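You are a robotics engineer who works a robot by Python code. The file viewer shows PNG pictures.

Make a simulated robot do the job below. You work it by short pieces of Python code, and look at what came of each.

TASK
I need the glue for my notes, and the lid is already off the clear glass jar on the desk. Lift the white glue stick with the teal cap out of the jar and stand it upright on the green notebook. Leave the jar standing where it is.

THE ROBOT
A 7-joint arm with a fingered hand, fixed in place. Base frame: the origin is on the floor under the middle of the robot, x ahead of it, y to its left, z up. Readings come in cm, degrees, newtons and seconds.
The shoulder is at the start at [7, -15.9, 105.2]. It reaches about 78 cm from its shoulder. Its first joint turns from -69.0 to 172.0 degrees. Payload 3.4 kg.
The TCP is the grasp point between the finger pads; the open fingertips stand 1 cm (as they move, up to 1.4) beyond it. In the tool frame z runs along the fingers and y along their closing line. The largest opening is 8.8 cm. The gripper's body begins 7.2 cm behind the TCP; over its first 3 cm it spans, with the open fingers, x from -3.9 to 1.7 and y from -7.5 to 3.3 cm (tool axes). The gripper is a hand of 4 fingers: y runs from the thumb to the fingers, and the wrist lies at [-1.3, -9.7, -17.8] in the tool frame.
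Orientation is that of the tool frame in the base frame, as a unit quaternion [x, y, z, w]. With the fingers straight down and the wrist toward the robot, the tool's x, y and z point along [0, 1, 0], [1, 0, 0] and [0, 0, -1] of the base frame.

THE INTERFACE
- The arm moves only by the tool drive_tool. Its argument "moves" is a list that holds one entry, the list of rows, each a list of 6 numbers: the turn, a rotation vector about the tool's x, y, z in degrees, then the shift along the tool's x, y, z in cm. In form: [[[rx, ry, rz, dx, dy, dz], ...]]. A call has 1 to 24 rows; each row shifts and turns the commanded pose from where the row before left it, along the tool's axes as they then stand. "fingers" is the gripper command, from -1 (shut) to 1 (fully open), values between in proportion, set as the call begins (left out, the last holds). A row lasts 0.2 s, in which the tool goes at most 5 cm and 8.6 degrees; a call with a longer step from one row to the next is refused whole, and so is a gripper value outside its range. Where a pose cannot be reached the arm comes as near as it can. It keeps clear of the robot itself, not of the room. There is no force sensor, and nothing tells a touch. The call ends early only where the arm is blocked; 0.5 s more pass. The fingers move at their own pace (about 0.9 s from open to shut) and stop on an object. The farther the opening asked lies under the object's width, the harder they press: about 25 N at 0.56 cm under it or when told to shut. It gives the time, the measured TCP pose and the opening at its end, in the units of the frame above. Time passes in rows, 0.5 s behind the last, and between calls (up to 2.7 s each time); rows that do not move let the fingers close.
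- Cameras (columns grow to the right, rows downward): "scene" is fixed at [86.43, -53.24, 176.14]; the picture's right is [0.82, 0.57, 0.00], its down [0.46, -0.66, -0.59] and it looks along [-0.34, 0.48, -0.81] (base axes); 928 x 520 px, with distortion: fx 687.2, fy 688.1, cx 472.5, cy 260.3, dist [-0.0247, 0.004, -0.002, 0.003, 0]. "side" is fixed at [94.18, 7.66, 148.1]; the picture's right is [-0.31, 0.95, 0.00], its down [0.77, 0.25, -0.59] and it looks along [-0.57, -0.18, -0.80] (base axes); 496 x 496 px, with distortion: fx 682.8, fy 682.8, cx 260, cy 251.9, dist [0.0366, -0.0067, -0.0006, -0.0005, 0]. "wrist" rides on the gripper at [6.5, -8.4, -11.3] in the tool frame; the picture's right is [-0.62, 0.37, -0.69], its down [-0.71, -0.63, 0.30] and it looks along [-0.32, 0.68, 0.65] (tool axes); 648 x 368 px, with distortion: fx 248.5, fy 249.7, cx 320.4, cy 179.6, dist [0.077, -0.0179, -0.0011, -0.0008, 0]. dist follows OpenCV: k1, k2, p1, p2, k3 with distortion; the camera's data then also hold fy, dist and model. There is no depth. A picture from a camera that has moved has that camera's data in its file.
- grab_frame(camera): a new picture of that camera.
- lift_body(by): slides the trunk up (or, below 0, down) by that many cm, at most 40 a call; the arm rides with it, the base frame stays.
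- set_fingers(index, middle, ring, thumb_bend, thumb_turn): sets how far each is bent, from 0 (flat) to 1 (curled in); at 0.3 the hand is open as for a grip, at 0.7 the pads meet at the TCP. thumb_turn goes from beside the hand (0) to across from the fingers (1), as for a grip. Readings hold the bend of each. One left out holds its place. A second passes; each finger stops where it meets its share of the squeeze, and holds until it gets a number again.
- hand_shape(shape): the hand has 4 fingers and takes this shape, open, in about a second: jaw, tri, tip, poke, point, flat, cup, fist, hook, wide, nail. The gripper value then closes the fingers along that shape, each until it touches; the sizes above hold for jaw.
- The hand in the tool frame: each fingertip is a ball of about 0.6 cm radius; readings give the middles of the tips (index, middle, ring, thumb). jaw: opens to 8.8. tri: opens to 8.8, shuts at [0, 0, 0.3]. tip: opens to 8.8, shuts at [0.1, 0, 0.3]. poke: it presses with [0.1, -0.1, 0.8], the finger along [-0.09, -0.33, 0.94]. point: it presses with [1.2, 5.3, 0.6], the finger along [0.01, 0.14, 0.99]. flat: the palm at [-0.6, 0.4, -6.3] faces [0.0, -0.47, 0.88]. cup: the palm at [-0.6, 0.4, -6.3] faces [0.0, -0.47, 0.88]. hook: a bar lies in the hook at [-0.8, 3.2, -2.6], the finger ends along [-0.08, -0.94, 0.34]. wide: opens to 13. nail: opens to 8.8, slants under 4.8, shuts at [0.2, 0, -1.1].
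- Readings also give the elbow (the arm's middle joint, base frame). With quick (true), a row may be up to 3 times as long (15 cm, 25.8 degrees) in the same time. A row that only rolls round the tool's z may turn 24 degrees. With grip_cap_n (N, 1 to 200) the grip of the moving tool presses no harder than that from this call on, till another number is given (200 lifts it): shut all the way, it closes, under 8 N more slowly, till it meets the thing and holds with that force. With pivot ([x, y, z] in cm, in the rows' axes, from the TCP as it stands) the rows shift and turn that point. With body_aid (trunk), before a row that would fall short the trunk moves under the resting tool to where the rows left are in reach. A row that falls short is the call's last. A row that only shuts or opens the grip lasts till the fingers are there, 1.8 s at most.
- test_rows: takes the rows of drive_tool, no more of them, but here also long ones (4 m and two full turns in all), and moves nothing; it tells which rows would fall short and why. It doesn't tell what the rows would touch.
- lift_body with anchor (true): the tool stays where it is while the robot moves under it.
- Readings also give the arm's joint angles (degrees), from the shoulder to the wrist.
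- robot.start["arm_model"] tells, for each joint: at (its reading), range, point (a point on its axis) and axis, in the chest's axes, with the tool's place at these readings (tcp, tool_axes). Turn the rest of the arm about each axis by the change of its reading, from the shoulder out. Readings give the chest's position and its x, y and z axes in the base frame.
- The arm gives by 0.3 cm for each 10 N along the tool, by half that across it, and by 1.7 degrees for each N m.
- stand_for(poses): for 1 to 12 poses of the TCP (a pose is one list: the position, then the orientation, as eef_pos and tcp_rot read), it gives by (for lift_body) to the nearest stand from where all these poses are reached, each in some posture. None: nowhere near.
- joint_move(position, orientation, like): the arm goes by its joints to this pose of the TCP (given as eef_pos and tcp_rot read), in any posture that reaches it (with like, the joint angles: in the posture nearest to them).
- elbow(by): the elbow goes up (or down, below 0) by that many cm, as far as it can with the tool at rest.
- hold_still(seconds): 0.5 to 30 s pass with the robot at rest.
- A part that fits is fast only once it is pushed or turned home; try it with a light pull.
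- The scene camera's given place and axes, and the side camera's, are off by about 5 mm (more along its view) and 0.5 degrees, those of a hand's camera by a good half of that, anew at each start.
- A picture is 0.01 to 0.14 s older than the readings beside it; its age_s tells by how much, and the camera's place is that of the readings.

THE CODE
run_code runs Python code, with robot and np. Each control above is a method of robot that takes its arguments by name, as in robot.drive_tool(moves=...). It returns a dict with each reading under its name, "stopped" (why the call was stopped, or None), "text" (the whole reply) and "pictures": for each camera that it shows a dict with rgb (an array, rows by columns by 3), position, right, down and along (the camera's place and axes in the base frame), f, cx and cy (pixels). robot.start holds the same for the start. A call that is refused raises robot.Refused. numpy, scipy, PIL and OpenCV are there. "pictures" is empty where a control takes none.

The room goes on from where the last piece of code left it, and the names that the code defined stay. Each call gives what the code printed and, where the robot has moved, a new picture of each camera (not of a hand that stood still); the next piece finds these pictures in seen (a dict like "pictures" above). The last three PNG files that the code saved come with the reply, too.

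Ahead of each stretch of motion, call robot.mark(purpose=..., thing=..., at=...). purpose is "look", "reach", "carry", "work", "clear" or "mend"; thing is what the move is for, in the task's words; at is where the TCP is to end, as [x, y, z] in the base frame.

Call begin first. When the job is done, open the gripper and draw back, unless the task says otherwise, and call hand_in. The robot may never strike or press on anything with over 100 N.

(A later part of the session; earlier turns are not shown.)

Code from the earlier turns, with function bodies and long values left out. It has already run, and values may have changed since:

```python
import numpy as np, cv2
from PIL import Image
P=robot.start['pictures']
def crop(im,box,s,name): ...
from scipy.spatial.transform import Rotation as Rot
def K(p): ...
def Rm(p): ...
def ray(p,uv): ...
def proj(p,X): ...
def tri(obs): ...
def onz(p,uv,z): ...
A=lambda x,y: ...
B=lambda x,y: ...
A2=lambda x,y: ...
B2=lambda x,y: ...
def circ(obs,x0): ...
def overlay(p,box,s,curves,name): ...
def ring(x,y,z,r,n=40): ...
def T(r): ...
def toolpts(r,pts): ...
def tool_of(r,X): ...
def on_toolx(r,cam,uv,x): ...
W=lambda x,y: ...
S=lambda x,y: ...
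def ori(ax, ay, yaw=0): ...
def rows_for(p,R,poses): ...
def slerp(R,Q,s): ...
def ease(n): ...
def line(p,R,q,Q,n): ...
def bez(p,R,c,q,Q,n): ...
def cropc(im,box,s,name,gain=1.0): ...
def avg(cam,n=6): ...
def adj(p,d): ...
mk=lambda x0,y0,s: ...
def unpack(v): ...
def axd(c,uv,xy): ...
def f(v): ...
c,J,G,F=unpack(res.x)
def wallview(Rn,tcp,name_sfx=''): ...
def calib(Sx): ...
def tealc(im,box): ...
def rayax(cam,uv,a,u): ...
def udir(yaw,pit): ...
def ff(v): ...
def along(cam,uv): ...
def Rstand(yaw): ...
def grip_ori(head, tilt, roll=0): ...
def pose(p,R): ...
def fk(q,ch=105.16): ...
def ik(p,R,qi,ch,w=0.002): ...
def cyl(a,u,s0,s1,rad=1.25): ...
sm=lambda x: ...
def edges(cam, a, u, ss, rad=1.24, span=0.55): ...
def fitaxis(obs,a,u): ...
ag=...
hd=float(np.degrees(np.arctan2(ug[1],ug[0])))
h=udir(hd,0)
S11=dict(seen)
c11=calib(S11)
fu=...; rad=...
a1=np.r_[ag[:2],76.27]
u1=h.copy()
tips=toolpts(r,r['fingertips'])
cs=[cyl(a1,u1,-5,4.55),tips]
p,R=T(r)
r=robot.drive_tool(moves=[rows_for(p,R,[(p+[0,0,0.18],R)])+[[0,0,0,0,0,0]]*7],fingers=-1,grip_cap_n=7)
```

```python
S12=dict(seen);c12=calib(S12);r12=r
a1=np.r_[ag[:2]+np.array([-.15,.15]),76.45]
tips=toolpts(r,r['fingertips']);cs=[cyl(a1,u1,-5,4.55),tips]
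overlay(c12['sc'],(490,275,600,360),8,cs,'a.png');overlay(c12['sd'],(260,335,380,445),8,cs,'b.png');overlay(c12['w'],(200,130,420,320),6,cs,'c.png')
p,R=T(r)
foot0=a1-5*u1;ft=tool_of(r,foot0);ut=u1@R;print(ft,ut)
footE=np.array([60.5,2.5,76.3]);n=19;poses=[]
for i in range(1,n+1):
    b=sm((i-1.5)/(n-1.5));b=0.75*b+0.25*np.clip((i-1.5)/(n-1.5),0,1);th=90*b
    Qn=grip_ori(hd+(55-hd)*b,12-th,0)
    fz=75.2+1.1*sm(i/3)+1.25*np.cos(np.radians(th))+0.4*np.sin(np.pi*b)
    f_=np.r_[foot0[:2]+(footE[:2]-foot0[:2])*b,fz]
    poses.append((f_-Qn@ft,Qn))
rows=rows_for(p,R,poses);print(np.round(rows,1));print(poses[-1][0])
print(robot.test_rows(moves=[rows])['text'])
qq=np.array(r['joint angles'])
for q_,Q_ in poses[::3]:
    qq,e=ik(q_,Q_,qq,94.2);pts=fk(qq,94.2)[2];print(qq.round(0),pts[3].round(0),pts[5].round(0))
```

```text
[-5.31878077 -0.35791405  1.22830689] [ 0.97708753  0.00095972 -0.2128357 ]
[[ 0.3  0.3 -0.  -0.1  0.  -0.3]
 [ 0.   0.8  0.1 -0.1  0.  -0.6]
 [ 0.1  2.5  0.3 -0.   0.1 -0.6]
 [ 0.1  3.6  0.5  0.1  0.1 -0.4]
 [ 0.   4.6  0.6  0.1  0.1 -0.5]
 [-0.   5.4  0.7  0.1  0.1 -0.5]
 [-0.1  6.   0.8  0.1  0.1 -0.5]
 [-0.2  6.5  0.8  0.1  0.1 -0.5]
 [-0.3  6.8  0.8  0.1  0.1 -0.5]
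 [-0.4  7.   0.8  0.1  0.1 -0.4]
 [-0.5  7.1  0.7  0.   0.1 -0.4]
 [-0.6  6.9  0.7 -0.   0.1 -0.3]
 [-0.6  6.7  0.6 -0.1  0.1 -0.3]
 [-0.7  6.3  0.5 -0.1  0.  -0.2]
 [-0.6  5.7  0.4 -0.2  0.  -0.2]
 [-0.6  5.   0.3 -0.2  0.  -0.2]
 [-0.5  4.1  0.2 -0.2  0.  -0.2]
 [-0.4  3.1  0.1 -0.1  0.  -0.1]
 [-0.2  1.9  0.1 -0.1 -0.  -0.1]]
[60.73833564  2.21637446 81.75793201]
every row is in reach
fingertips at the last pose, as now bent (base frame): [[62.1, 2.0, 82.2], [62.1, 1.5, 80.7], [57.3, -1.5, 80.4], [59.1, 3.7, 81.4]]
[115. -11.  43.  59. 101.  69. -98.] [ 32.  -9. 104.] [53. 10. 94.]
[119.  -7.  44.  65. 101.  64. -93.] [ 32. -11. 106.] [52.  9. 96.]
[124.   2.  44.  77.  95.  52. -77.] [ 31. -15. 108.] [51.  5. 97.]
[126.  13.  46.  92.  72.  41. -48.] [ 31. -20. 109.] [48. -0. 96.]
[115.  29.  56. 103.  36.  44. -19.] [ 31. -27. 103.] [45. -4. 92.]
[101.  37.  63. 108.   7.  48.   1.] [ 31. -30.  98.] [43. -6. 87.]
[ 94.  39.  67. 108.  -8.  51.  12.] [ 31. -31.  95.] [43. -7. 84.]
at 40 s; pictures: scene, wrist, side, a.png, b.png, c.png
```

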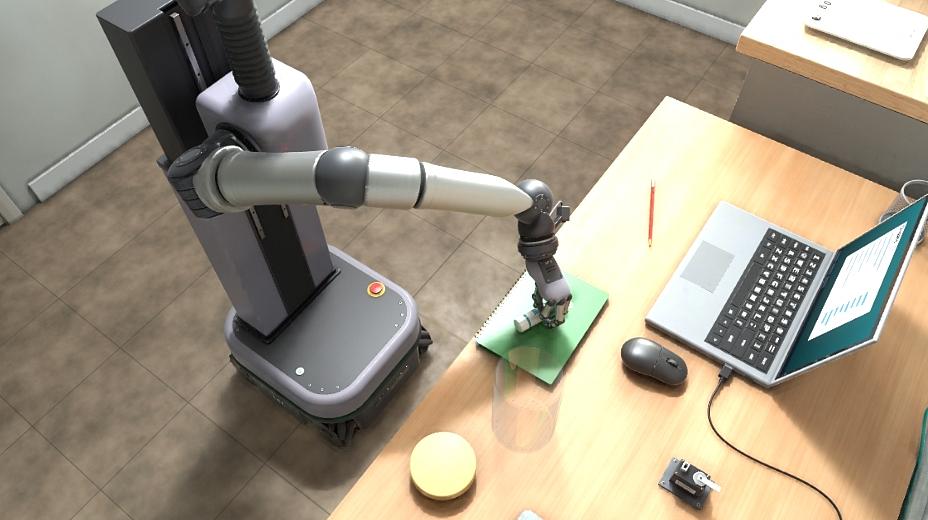

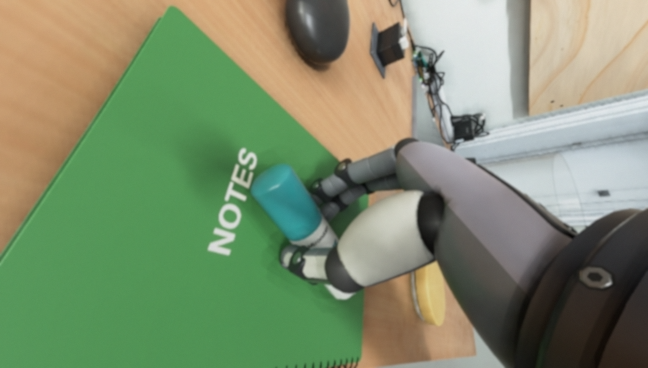

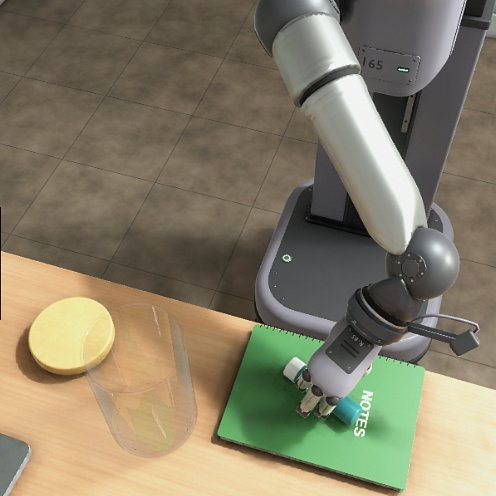

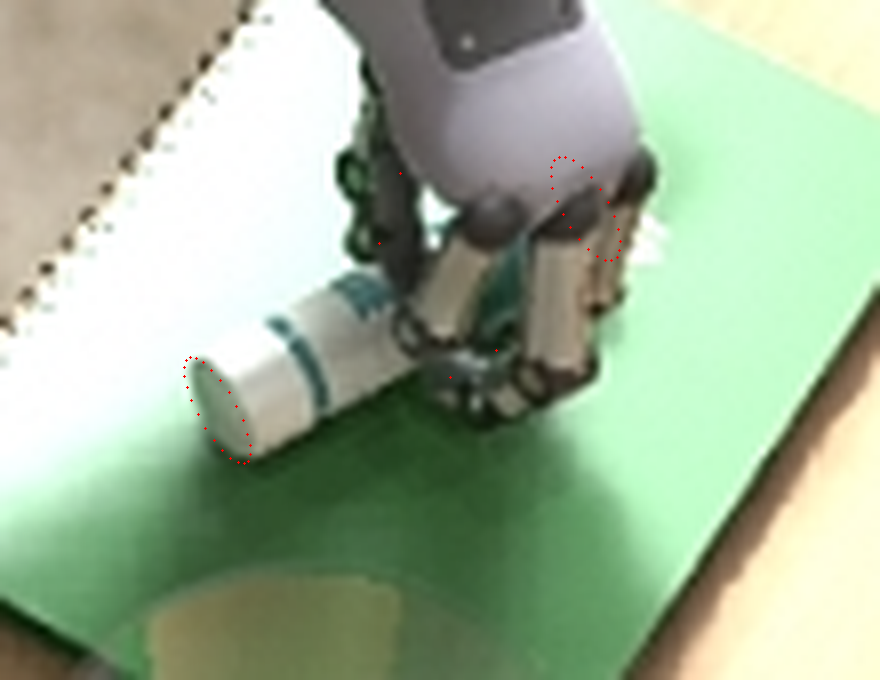

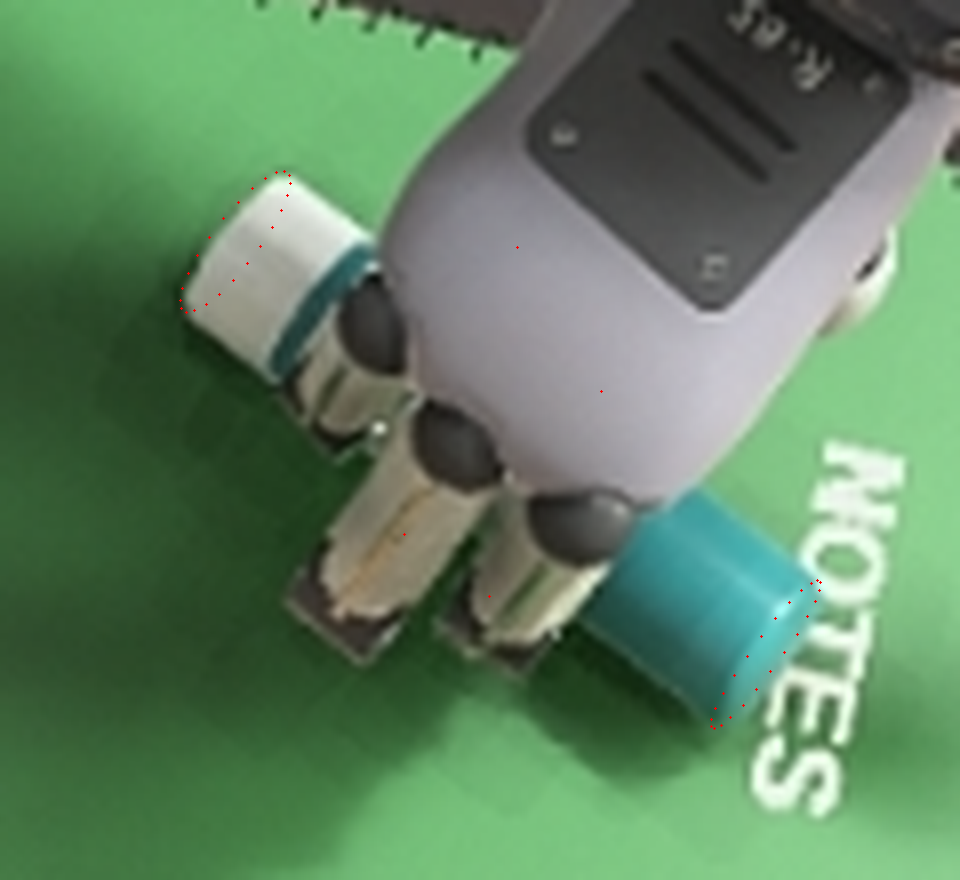

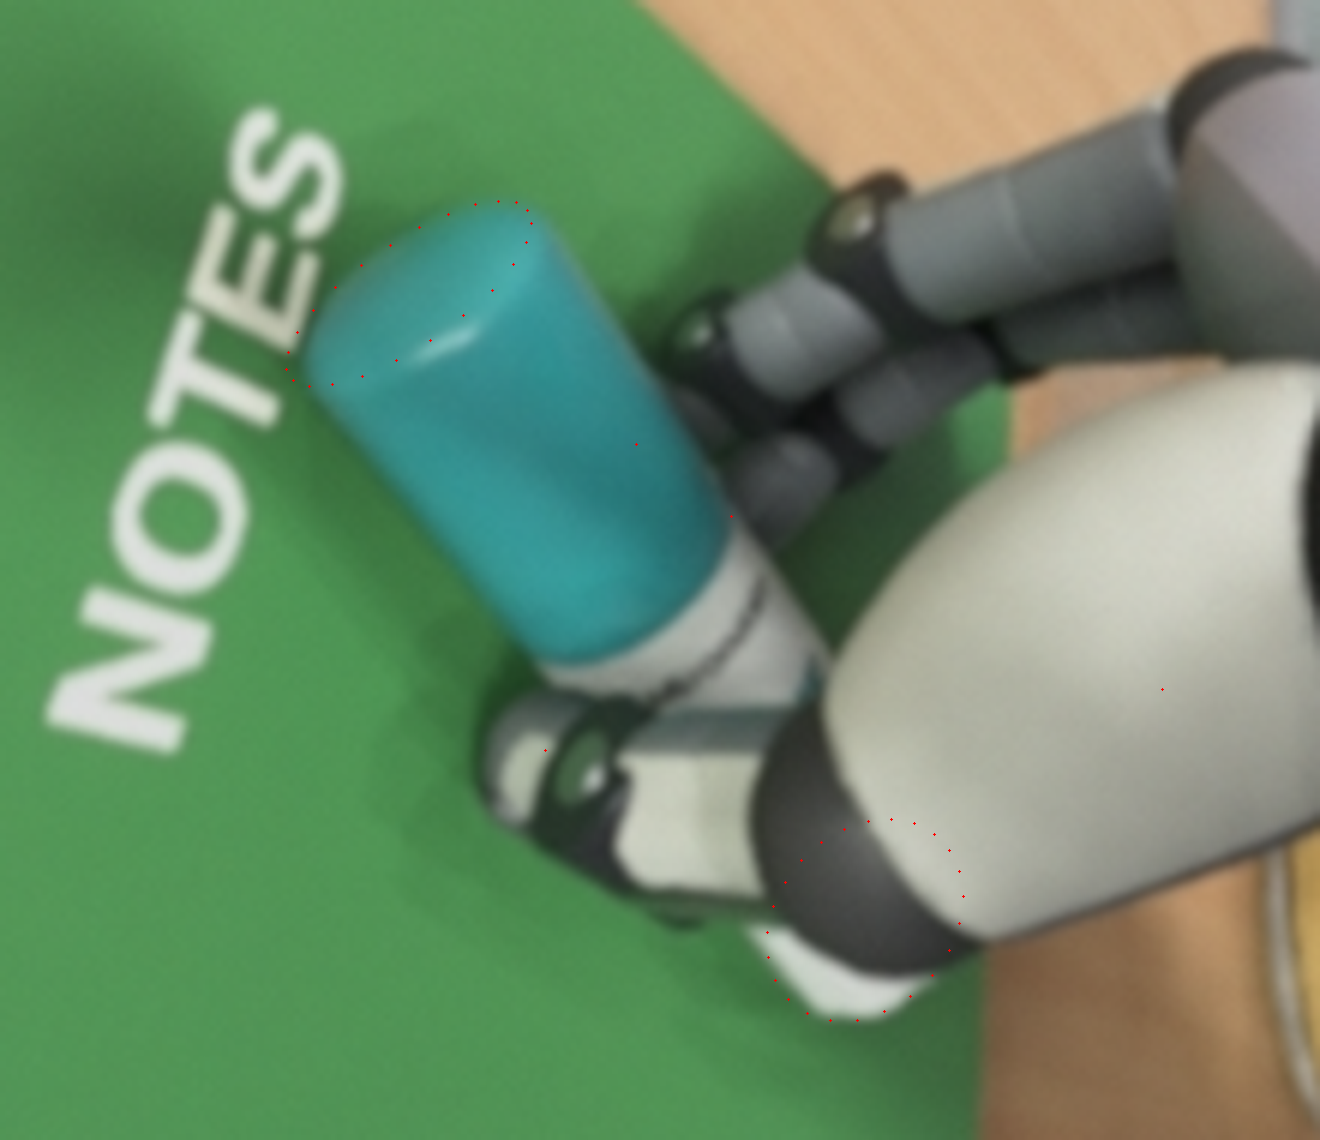

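```python
robot.mark(purpose="carry",thing="white glue stick with the teal cap",at=[60.7,2.2,80.7])
r=robot.drive_tool(moves=[rows]);print(r['text'])
```

```text
clock: 43.9
eef_pos: [60.69, 2.13, 81.45]
tcp_rot: [0.69, 0.357, 0.556, -0.295]
grip_width: 1.82
shape: tri
bend: [0.63, 0.63, 1.0, 0.6, 1.0]
fingertips: [[0.69, 1.23, 0.33], [-0.68, 1.34, 0.33], [-2.08, -0.49, -5.37], [0.01, -1.88, 0.24]]
joint angles: [102.5, 34.8, 56.0, 108.3, -8.1, 52.2, 21.7]
elbow: [31.12, -29.99, 98.28]
joints allow a turn about the tool's z of: [280.0, -330.0]
trunk travel left (down, up): [-56.5, 27.5]
chest position: [-0.0, -0.1, 94.31]
chest axes: [[1.0, 0.0, -0.0008], [0.0, 1.0, 0.001], [0.0008, -0.001, 1.0]]
at 44 s; pictures: scene, wrist, side
```

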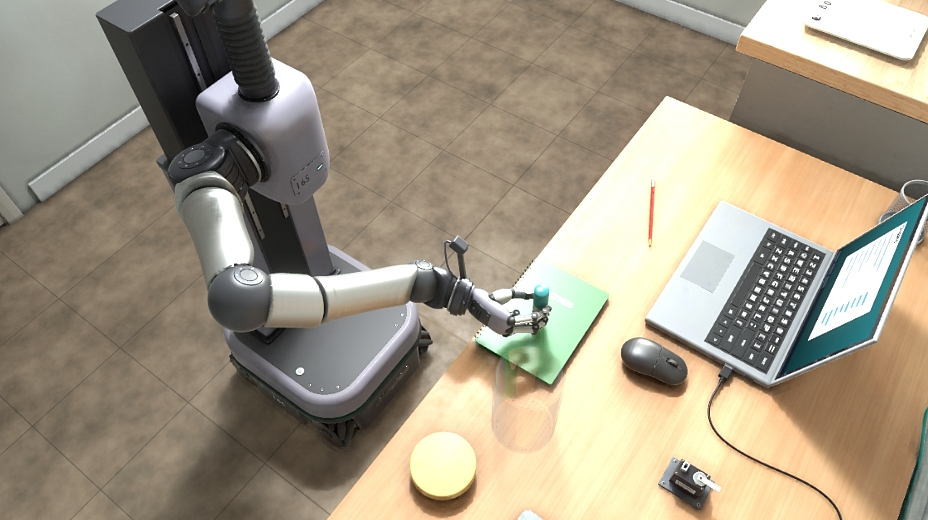

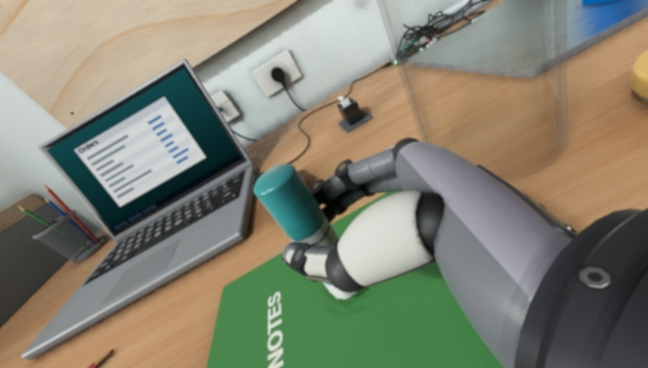

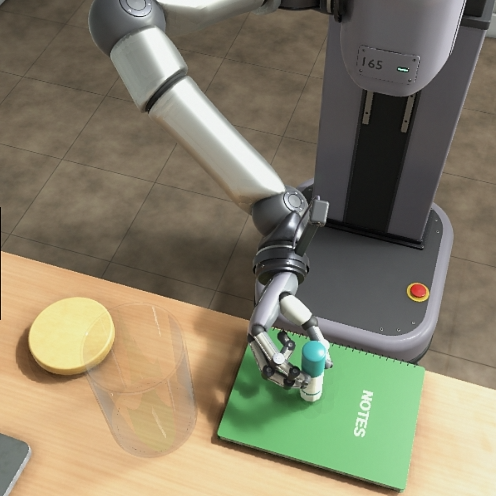

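```python
S13=dict(seen);c13=calib(S13);r13=r
p,R=T(r);fo=p+R@ft;uu=R@ut;print(fo.round(2),uu.round(3))
tips=toolpts(r,r['fingertips']);cs=[cyl(fo,uu,0,9.55),tips]
overlay(c13['sc'],(505,275,575,350),12,cs,'a.png');overlay(c13['sd'],(275,325,355,420),10,cs,'b.png');overlay(c13['w'],(230,150,390,320),6,cs,'c.png')
```

```text
[60.41  2.45 76.  ] [ 0.006 -0.011  1.   ]
at 44 s; pictures: a.png, b.png, c.png
```

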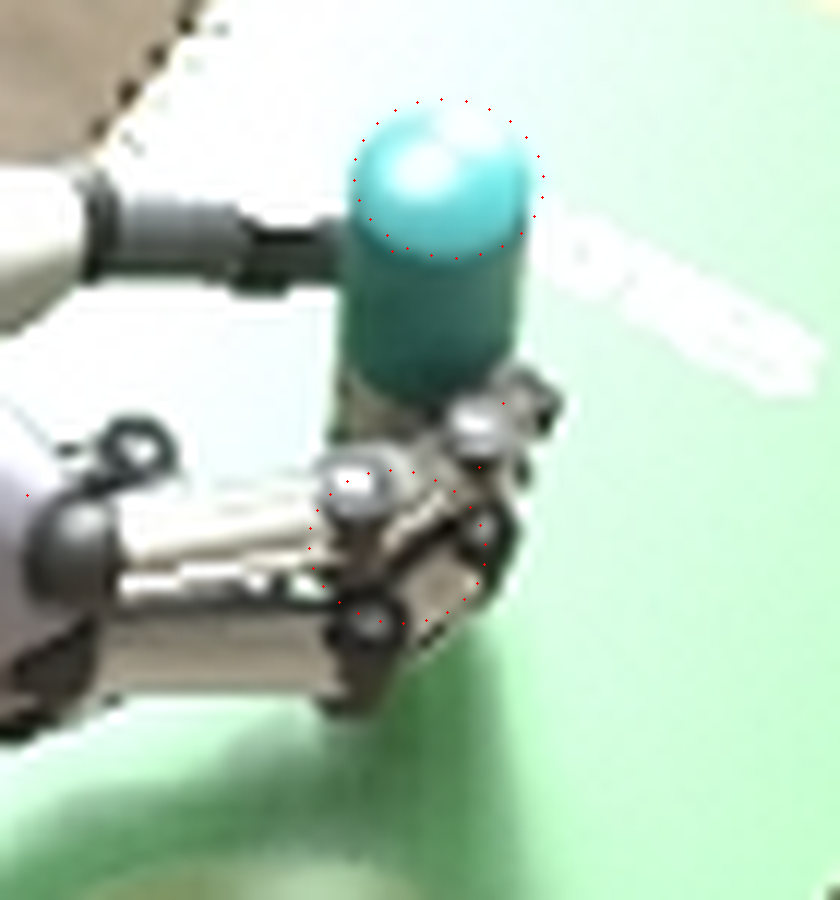

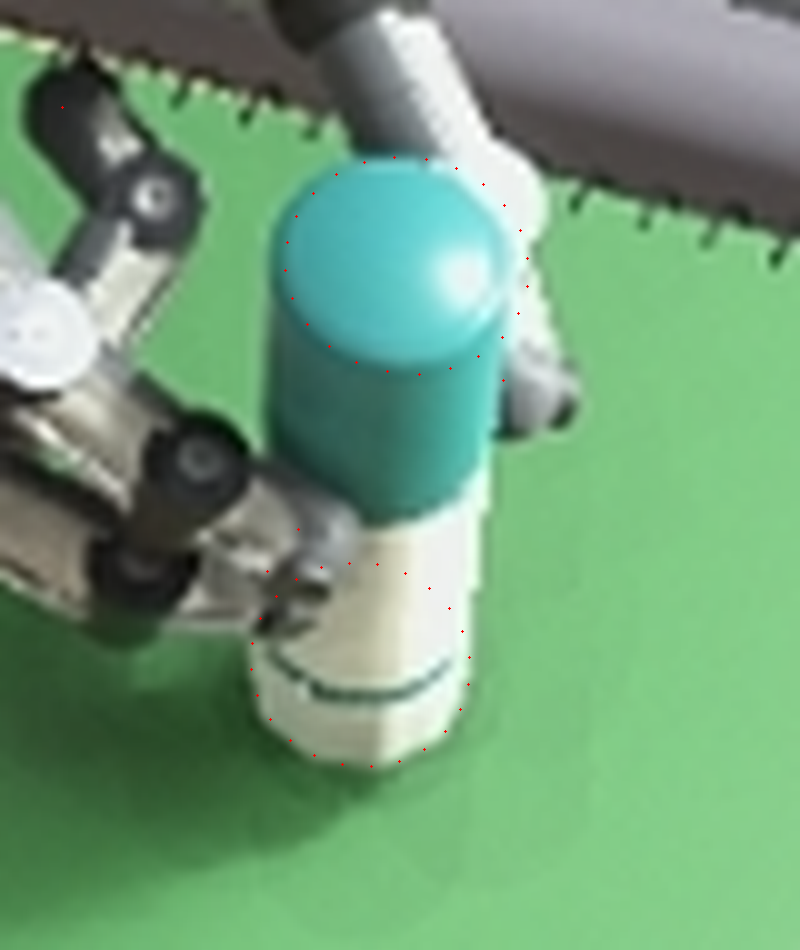

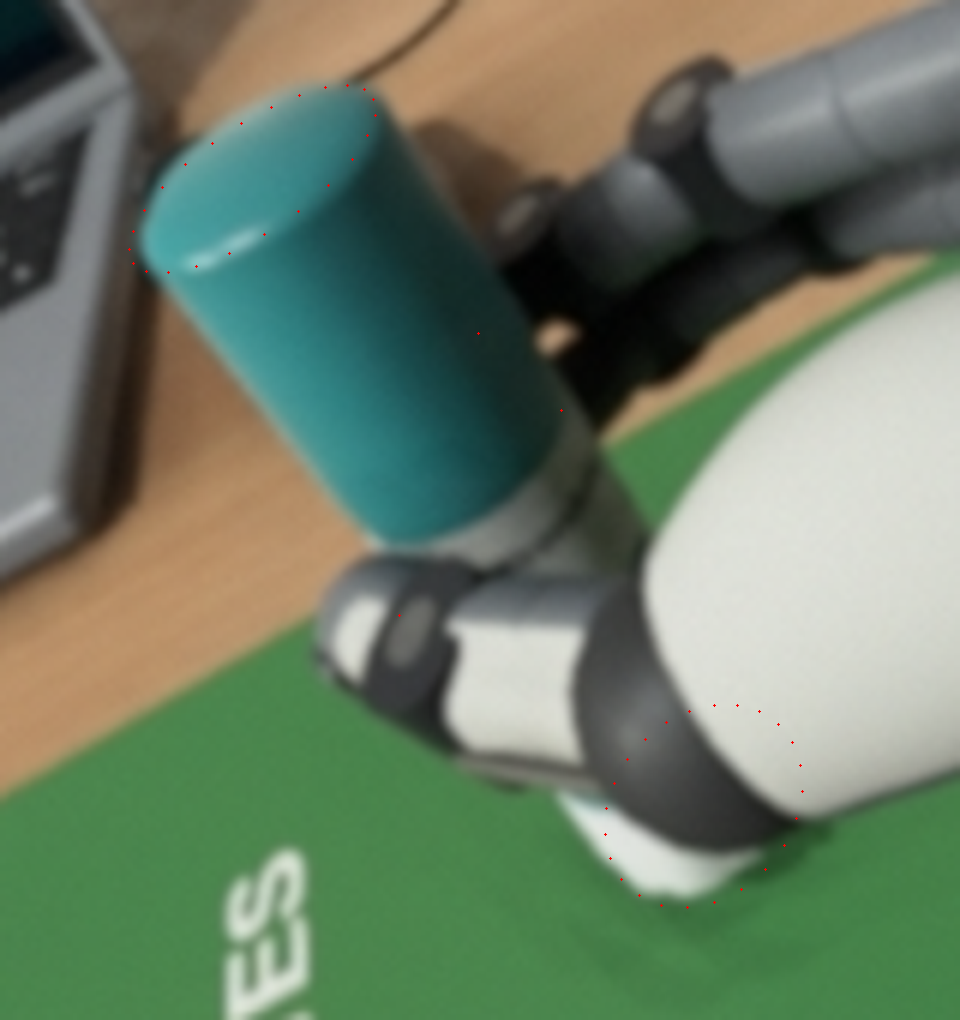

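```python
p,R=T(r)
Qc=Rot.from_rotvec([-1.0,-0.2,0],degrees=True).as_matrix()@R;print((Qc@ut).round(3))
tgt=np.array([fo[0],fo[1],75.1])-Qc@ft
robot.mark(purpose="carry",thing="white glue stick with the teal cap",at=tgt.round(2).tolist())
poses=[(p+(tgt-p)*k,slerp(R,Qc,min(1,k*1.5))) for k in (.35,.65,.87,1)]
r=robot.drive_tool(moves=[rows_for(p,R,poses)]);print(r['text'])
p,R=T(r);print((p+R@ft).round(2),(R@ut).round(3))
```

```text
[0.002 0.007 1.   ]
clock: 44.9
eef_pos: [60.65, 2.29, 80.75]
tcp_rot: [0.691, 0.363, 0.554, -0.289]
grip_width: 1.82
shape: tri
bend: [0.63, 0.63, 1.0, 0.59, 1.0]
fingertips: [[0.69, 1.23, 0.33], [-0.68, 1.34, 0.33], [-2.08, -0.49, -5.37], [0.01, -1.88, 0.24]]
joint angles: [101.9, 34.1, 55.4, 107.8, -8.7, 52.8, 21.4]
elbow: [31.19, -29.55, 97.72]
joints allow a turn about the tool's z of: [280.0, -330.0]
trunk travel left (down, up): [-56.5, 27.5]
chest position: [-0.01, -0.1, 94.32]
chest axes: [[1.0, 0.0, -0.0007], [0.0, 1.0, 0.0009], [0.0007, -0.0009, 1.0]]
[60.39  2.51 75.29] [0.002 0.006 1.   ]
at 45 s; pictures: scene, wrist, side
```

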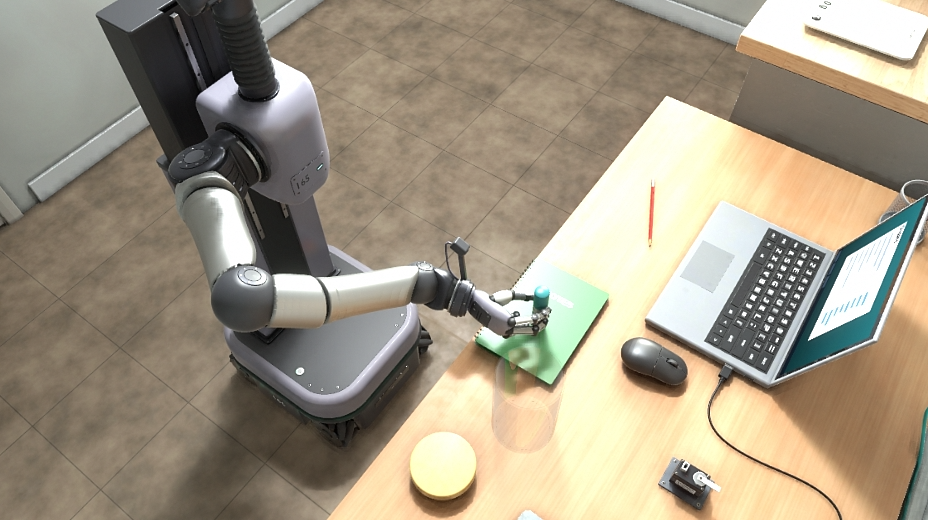

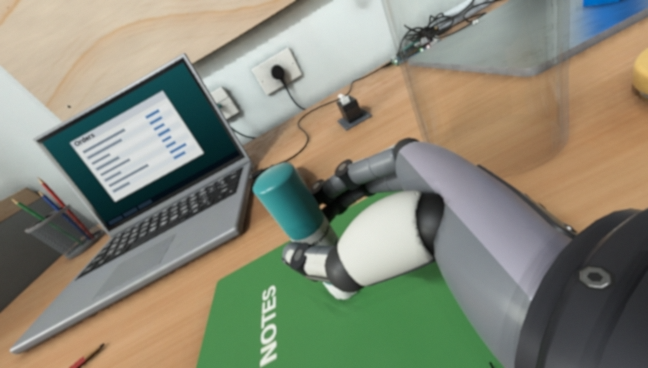

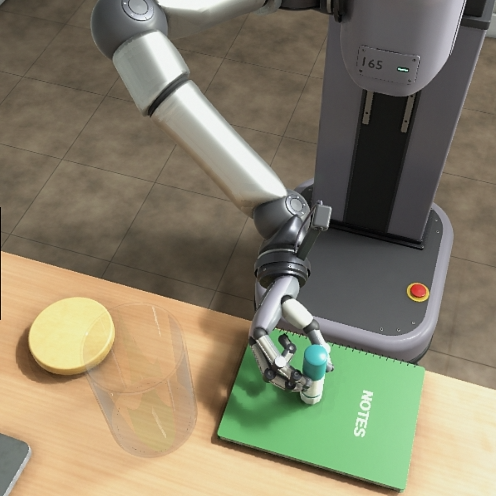

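```python
S14=dict(seen);c14=calib(S14)
a=np.hstack([S13['side']['rgb'][335:420,280:345],S14['side']['rgb'][335:420,280:345]]);Image.fromarray(cv2.resize(a,None,fx=10,fy=10,interpolation=cv2.INTER_CUBIC)).save('a.png')
a=np.hstack([S13['wrist']['rgb'][225:325,275:385],S14['wrist']['rgb'][225:325,275:385]]);Image.fromarray(cv2.resize(np.clip(a*1.3,0,255).astype(np.uint8),None,fx=6,fy=6,interpolation=cv2.INTER_CUBIC)).save('b.png')
def shift(A_,B_,box):
    f=lambda I:cv2.cvtColor(I,cv2.COLOR_RGB2GRAY).astype(np.float32)[box[1]:box[3],box[0]:box[2]]
    M=np.eye(2,3,dtype=np.float32);cv2.findTransformECC(f(A_),f(B_),M,cv2.MOTION_TRANSLATION,(3,100,1e-6),None,1);return M[:,2].round(2)
print('stick in wrist view',shift(S13['wrist']['rgb'],S14['wrist']['rgb'],(275,195,312,240)),shift(S13['wrist']['rgb'],S14['wrist']['rgb'],(325,286,356,303)))
print('foot in side view',shift(S13['side']['rgb'],S14['side']['rgb'],(303,390,325,408)),'per cm down',proj(c14['sd'],[60.4,2.5,75])-proj(c14['sd'],[60.4,2.5,76]))
```

```text
stick in wrist view [-0.65 -0.59] [-0.36 -0.04]
foot in side view [0.28 2.27] per cm down [[-0.54439411  3.74988583]]
at 45 s; pictures: a.png, b.png
```

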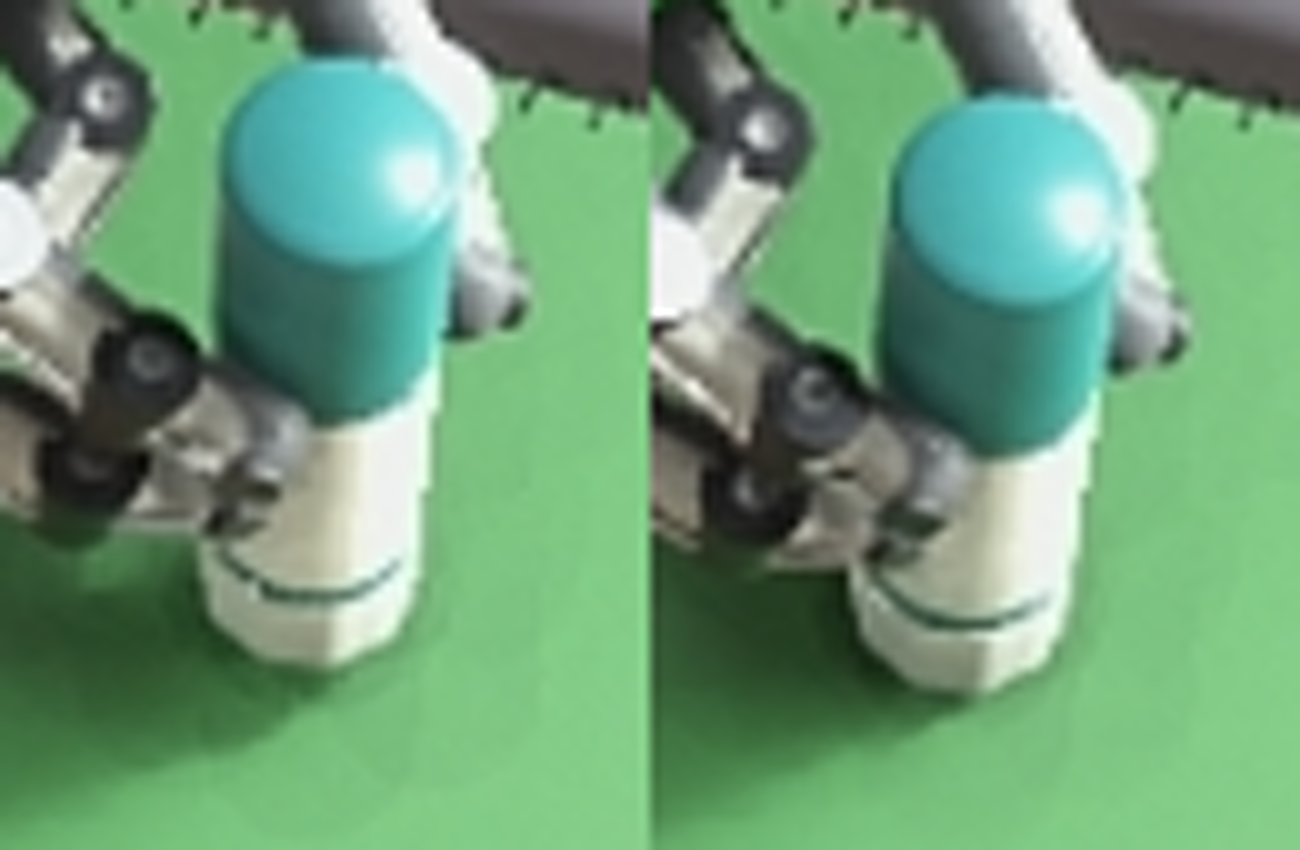

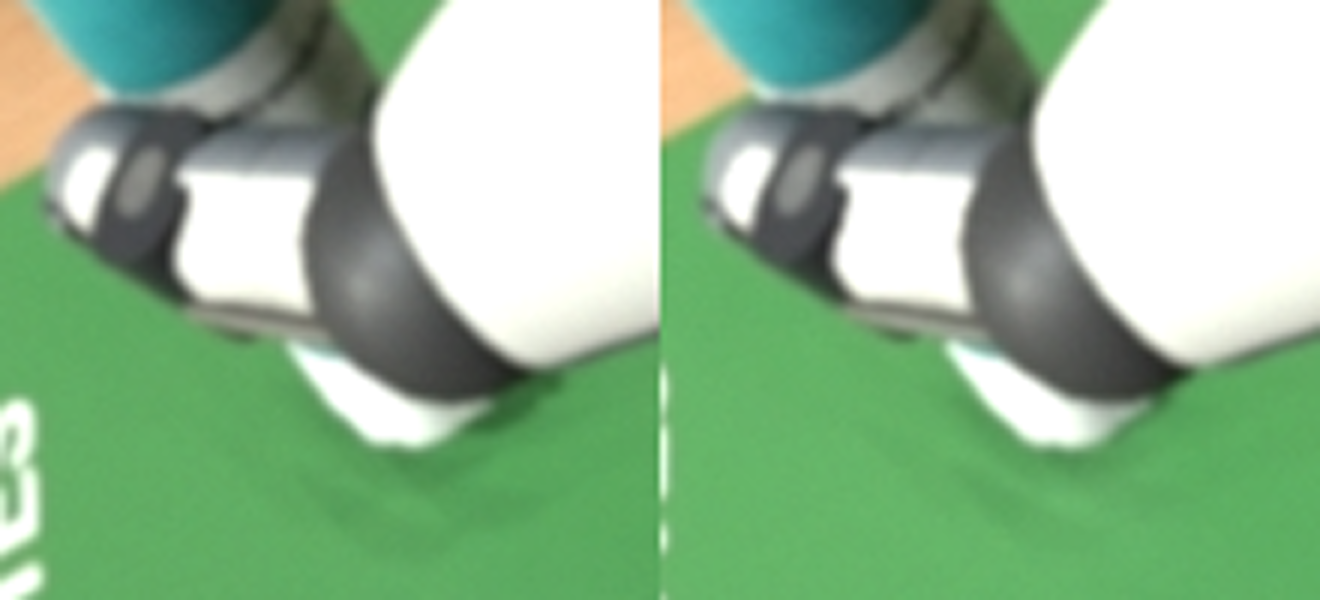

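```python
p,R=T(r)
tgt=p-8*R[:,2]+np.array([0,0,6.0])
robot.mark(purpose="clear",thing="white glue stick with the teal cap",at=tgt.round(2).tolist())
poses=[(p,R)]*4+bez(p,R,p-7.5*R[:,2],tgt,R,9)
rows=rows_for(p,R,poses)
t=robot.test_rows(moves=[rows]);print(t['text'])
if 'every row is in reach' in t['text']:
    r=robot.drive_tool(moves=[rows],fingers=0.7);print(r['text'])
```

```text
every row is in reach
fingertips at the last pose, as now bent (base frame): [[57.6, -4.3, 89.0], [57.4, -4.7, 87.6], [52.5, -8.3, 87.5], [54.7, -2.7, 88.3]]
clock: 49.7
eef_pos: [56.18, -4.01, 88.43]
tcp_rot: [0.692, 0.363, 0.553, -0.289]
grip_width: 7.4
shape: tri
bend: [0.36, 0.36, 0.95, 0.36, 0.98]
fingertips: [[0.85, 4.32, 0.25], [-0.67, 4.36, 0.38], [-2.07, -0.56, -4.67], [-0.01, -4.51, 0.18]]
joint angles: [119.1, 51.8, 51.0, 125.2, -0.4, 48.0, 13.1]
elbow: [24.28, -36.64, 102.06]
joints allow a turn about the tool's z of: [250.0, -340.0]
trunk travel left (down, up): [-56.5, 27.5]
chest position: [-0.02, -0.12, 94.31]
chest axes: [[1.0, 0.0, -0.0006], [0.0, 1.0, 0.0012], [0.0006, -0.0012, 1.0]]
at 50 s; pictures: scene, wrist, side
```

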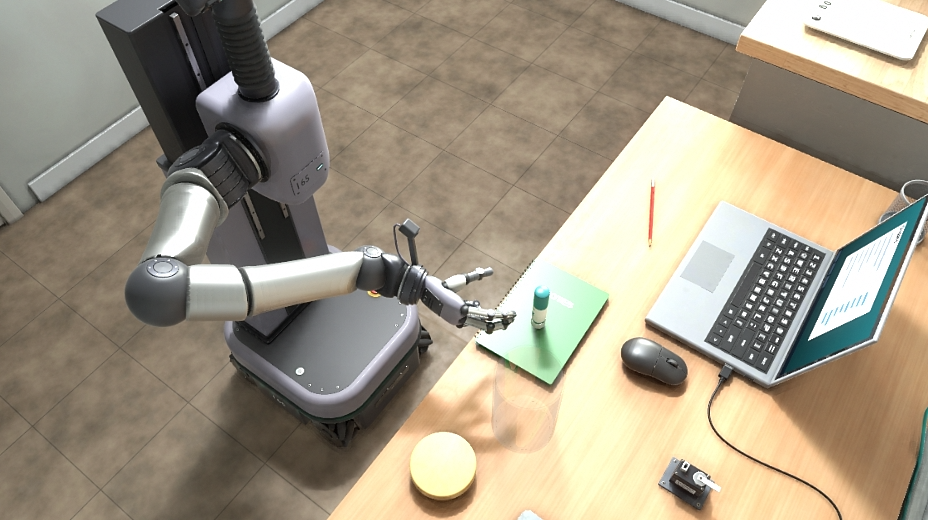

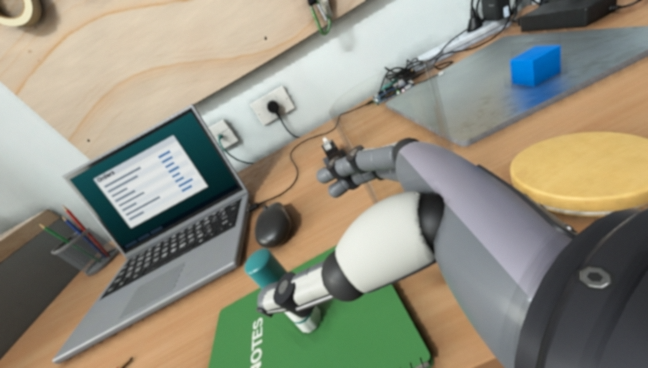

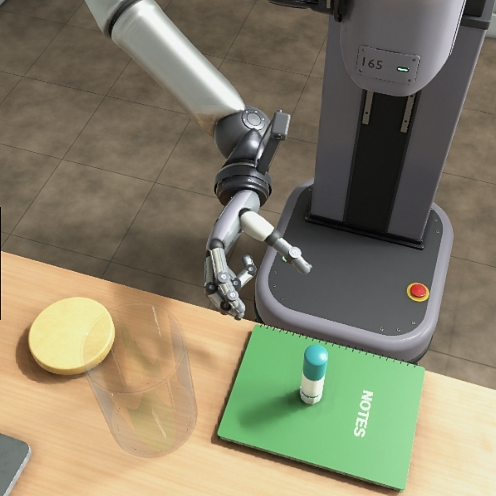

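```python
S15={k:robot.grab_frame(camera=k)['pictures'][k] for k in ('scene','side')};S15['wrist']=seen['wrist'];c15=calib(S15)
cs=[ring(J[0],J[1],J[2],J[4],50),ring(J[0],J[1],J[3],J[4],50),cyl(np.array([60.4,2.5,75.25]),np.array([0,0,1.]),0,9.55),F[:4]]
overlay(c15['sd'],(20,280,440,496),3,cs,'a.png')
a=np.hstack([P['scene']['rgb'][240:515,400:730],S15['scene']['rgb'][240:515,400:730]]);Image.fromarray(cv2.resize(a,None,fx=2.3,fy=2.3,interpolation=cv2.INTER_CUBIC)).save('b.png')
print('mouse px',shift(P['scene']['rgb'],S15['scene']['rgb'],(622,335,692,388)),'notebook px',shift(P['side']['rgb'],S15['side']['rgb'],(345,380,425,494)))
```

```text
mouse px [-0.01 -0.01] notebook px [ 0.18 -0.07]
at 50 s; pictures: a.png, b.png
```

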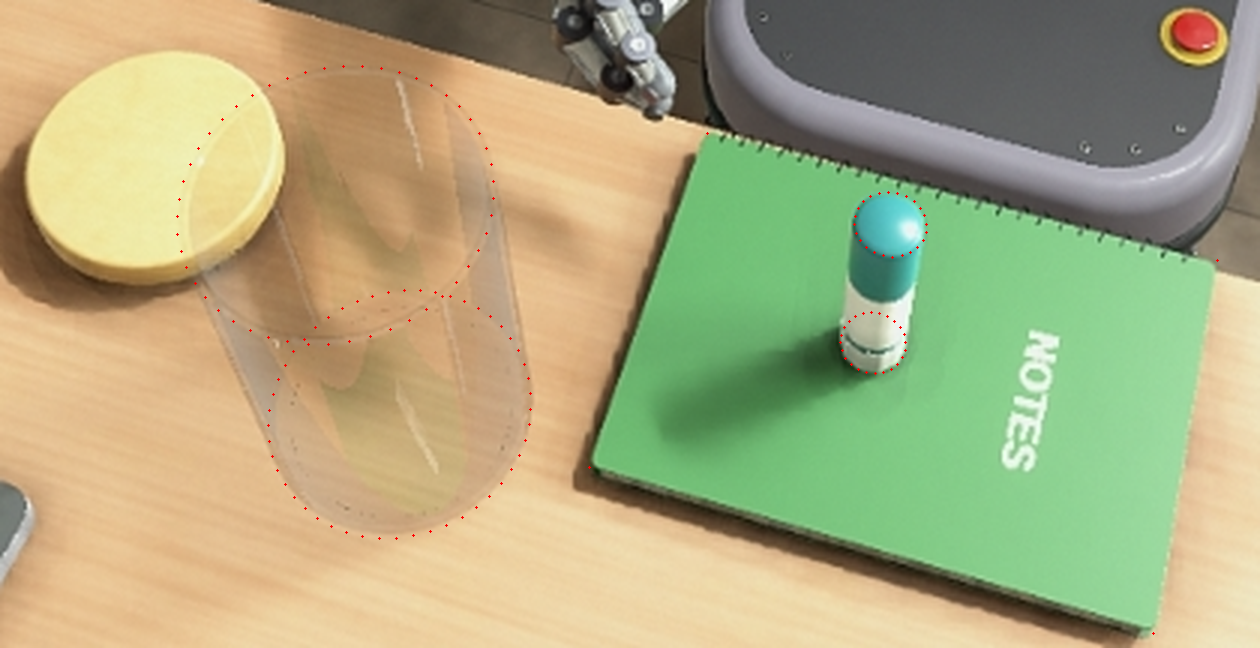

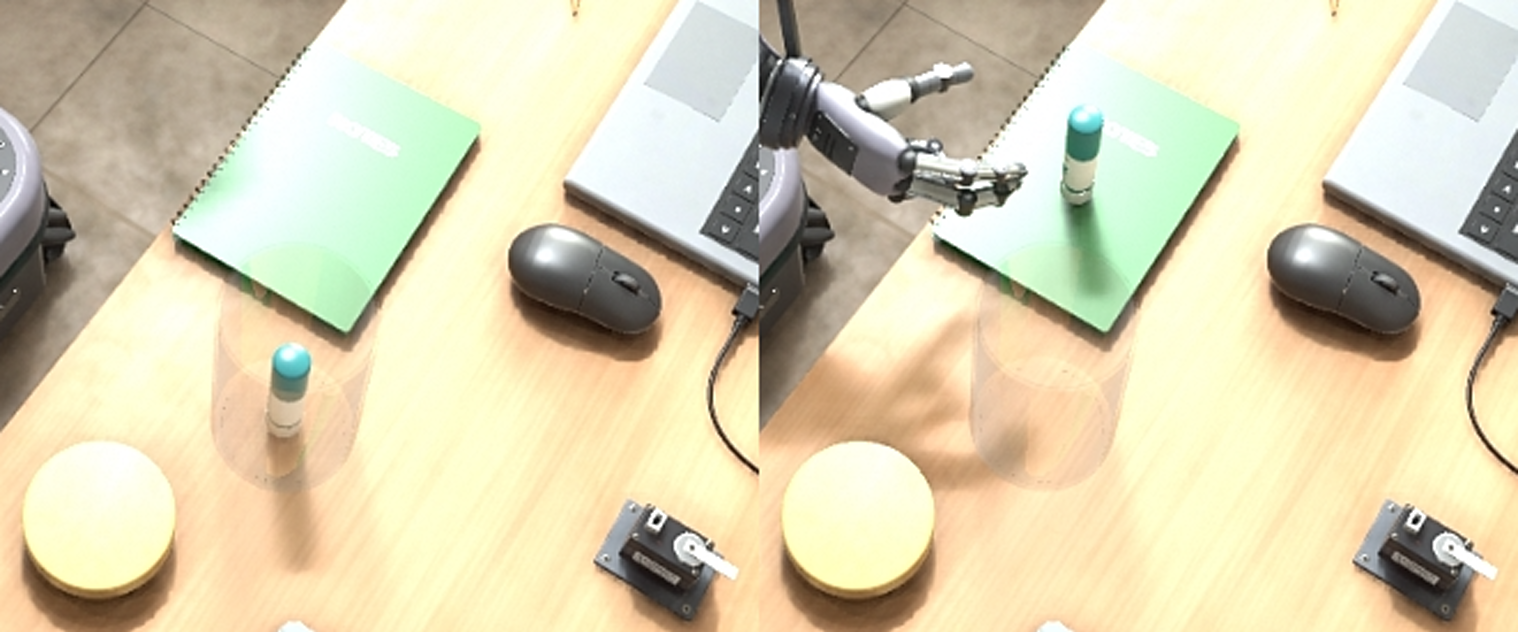

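Request:
hand_in()

```text
Handed in.
```

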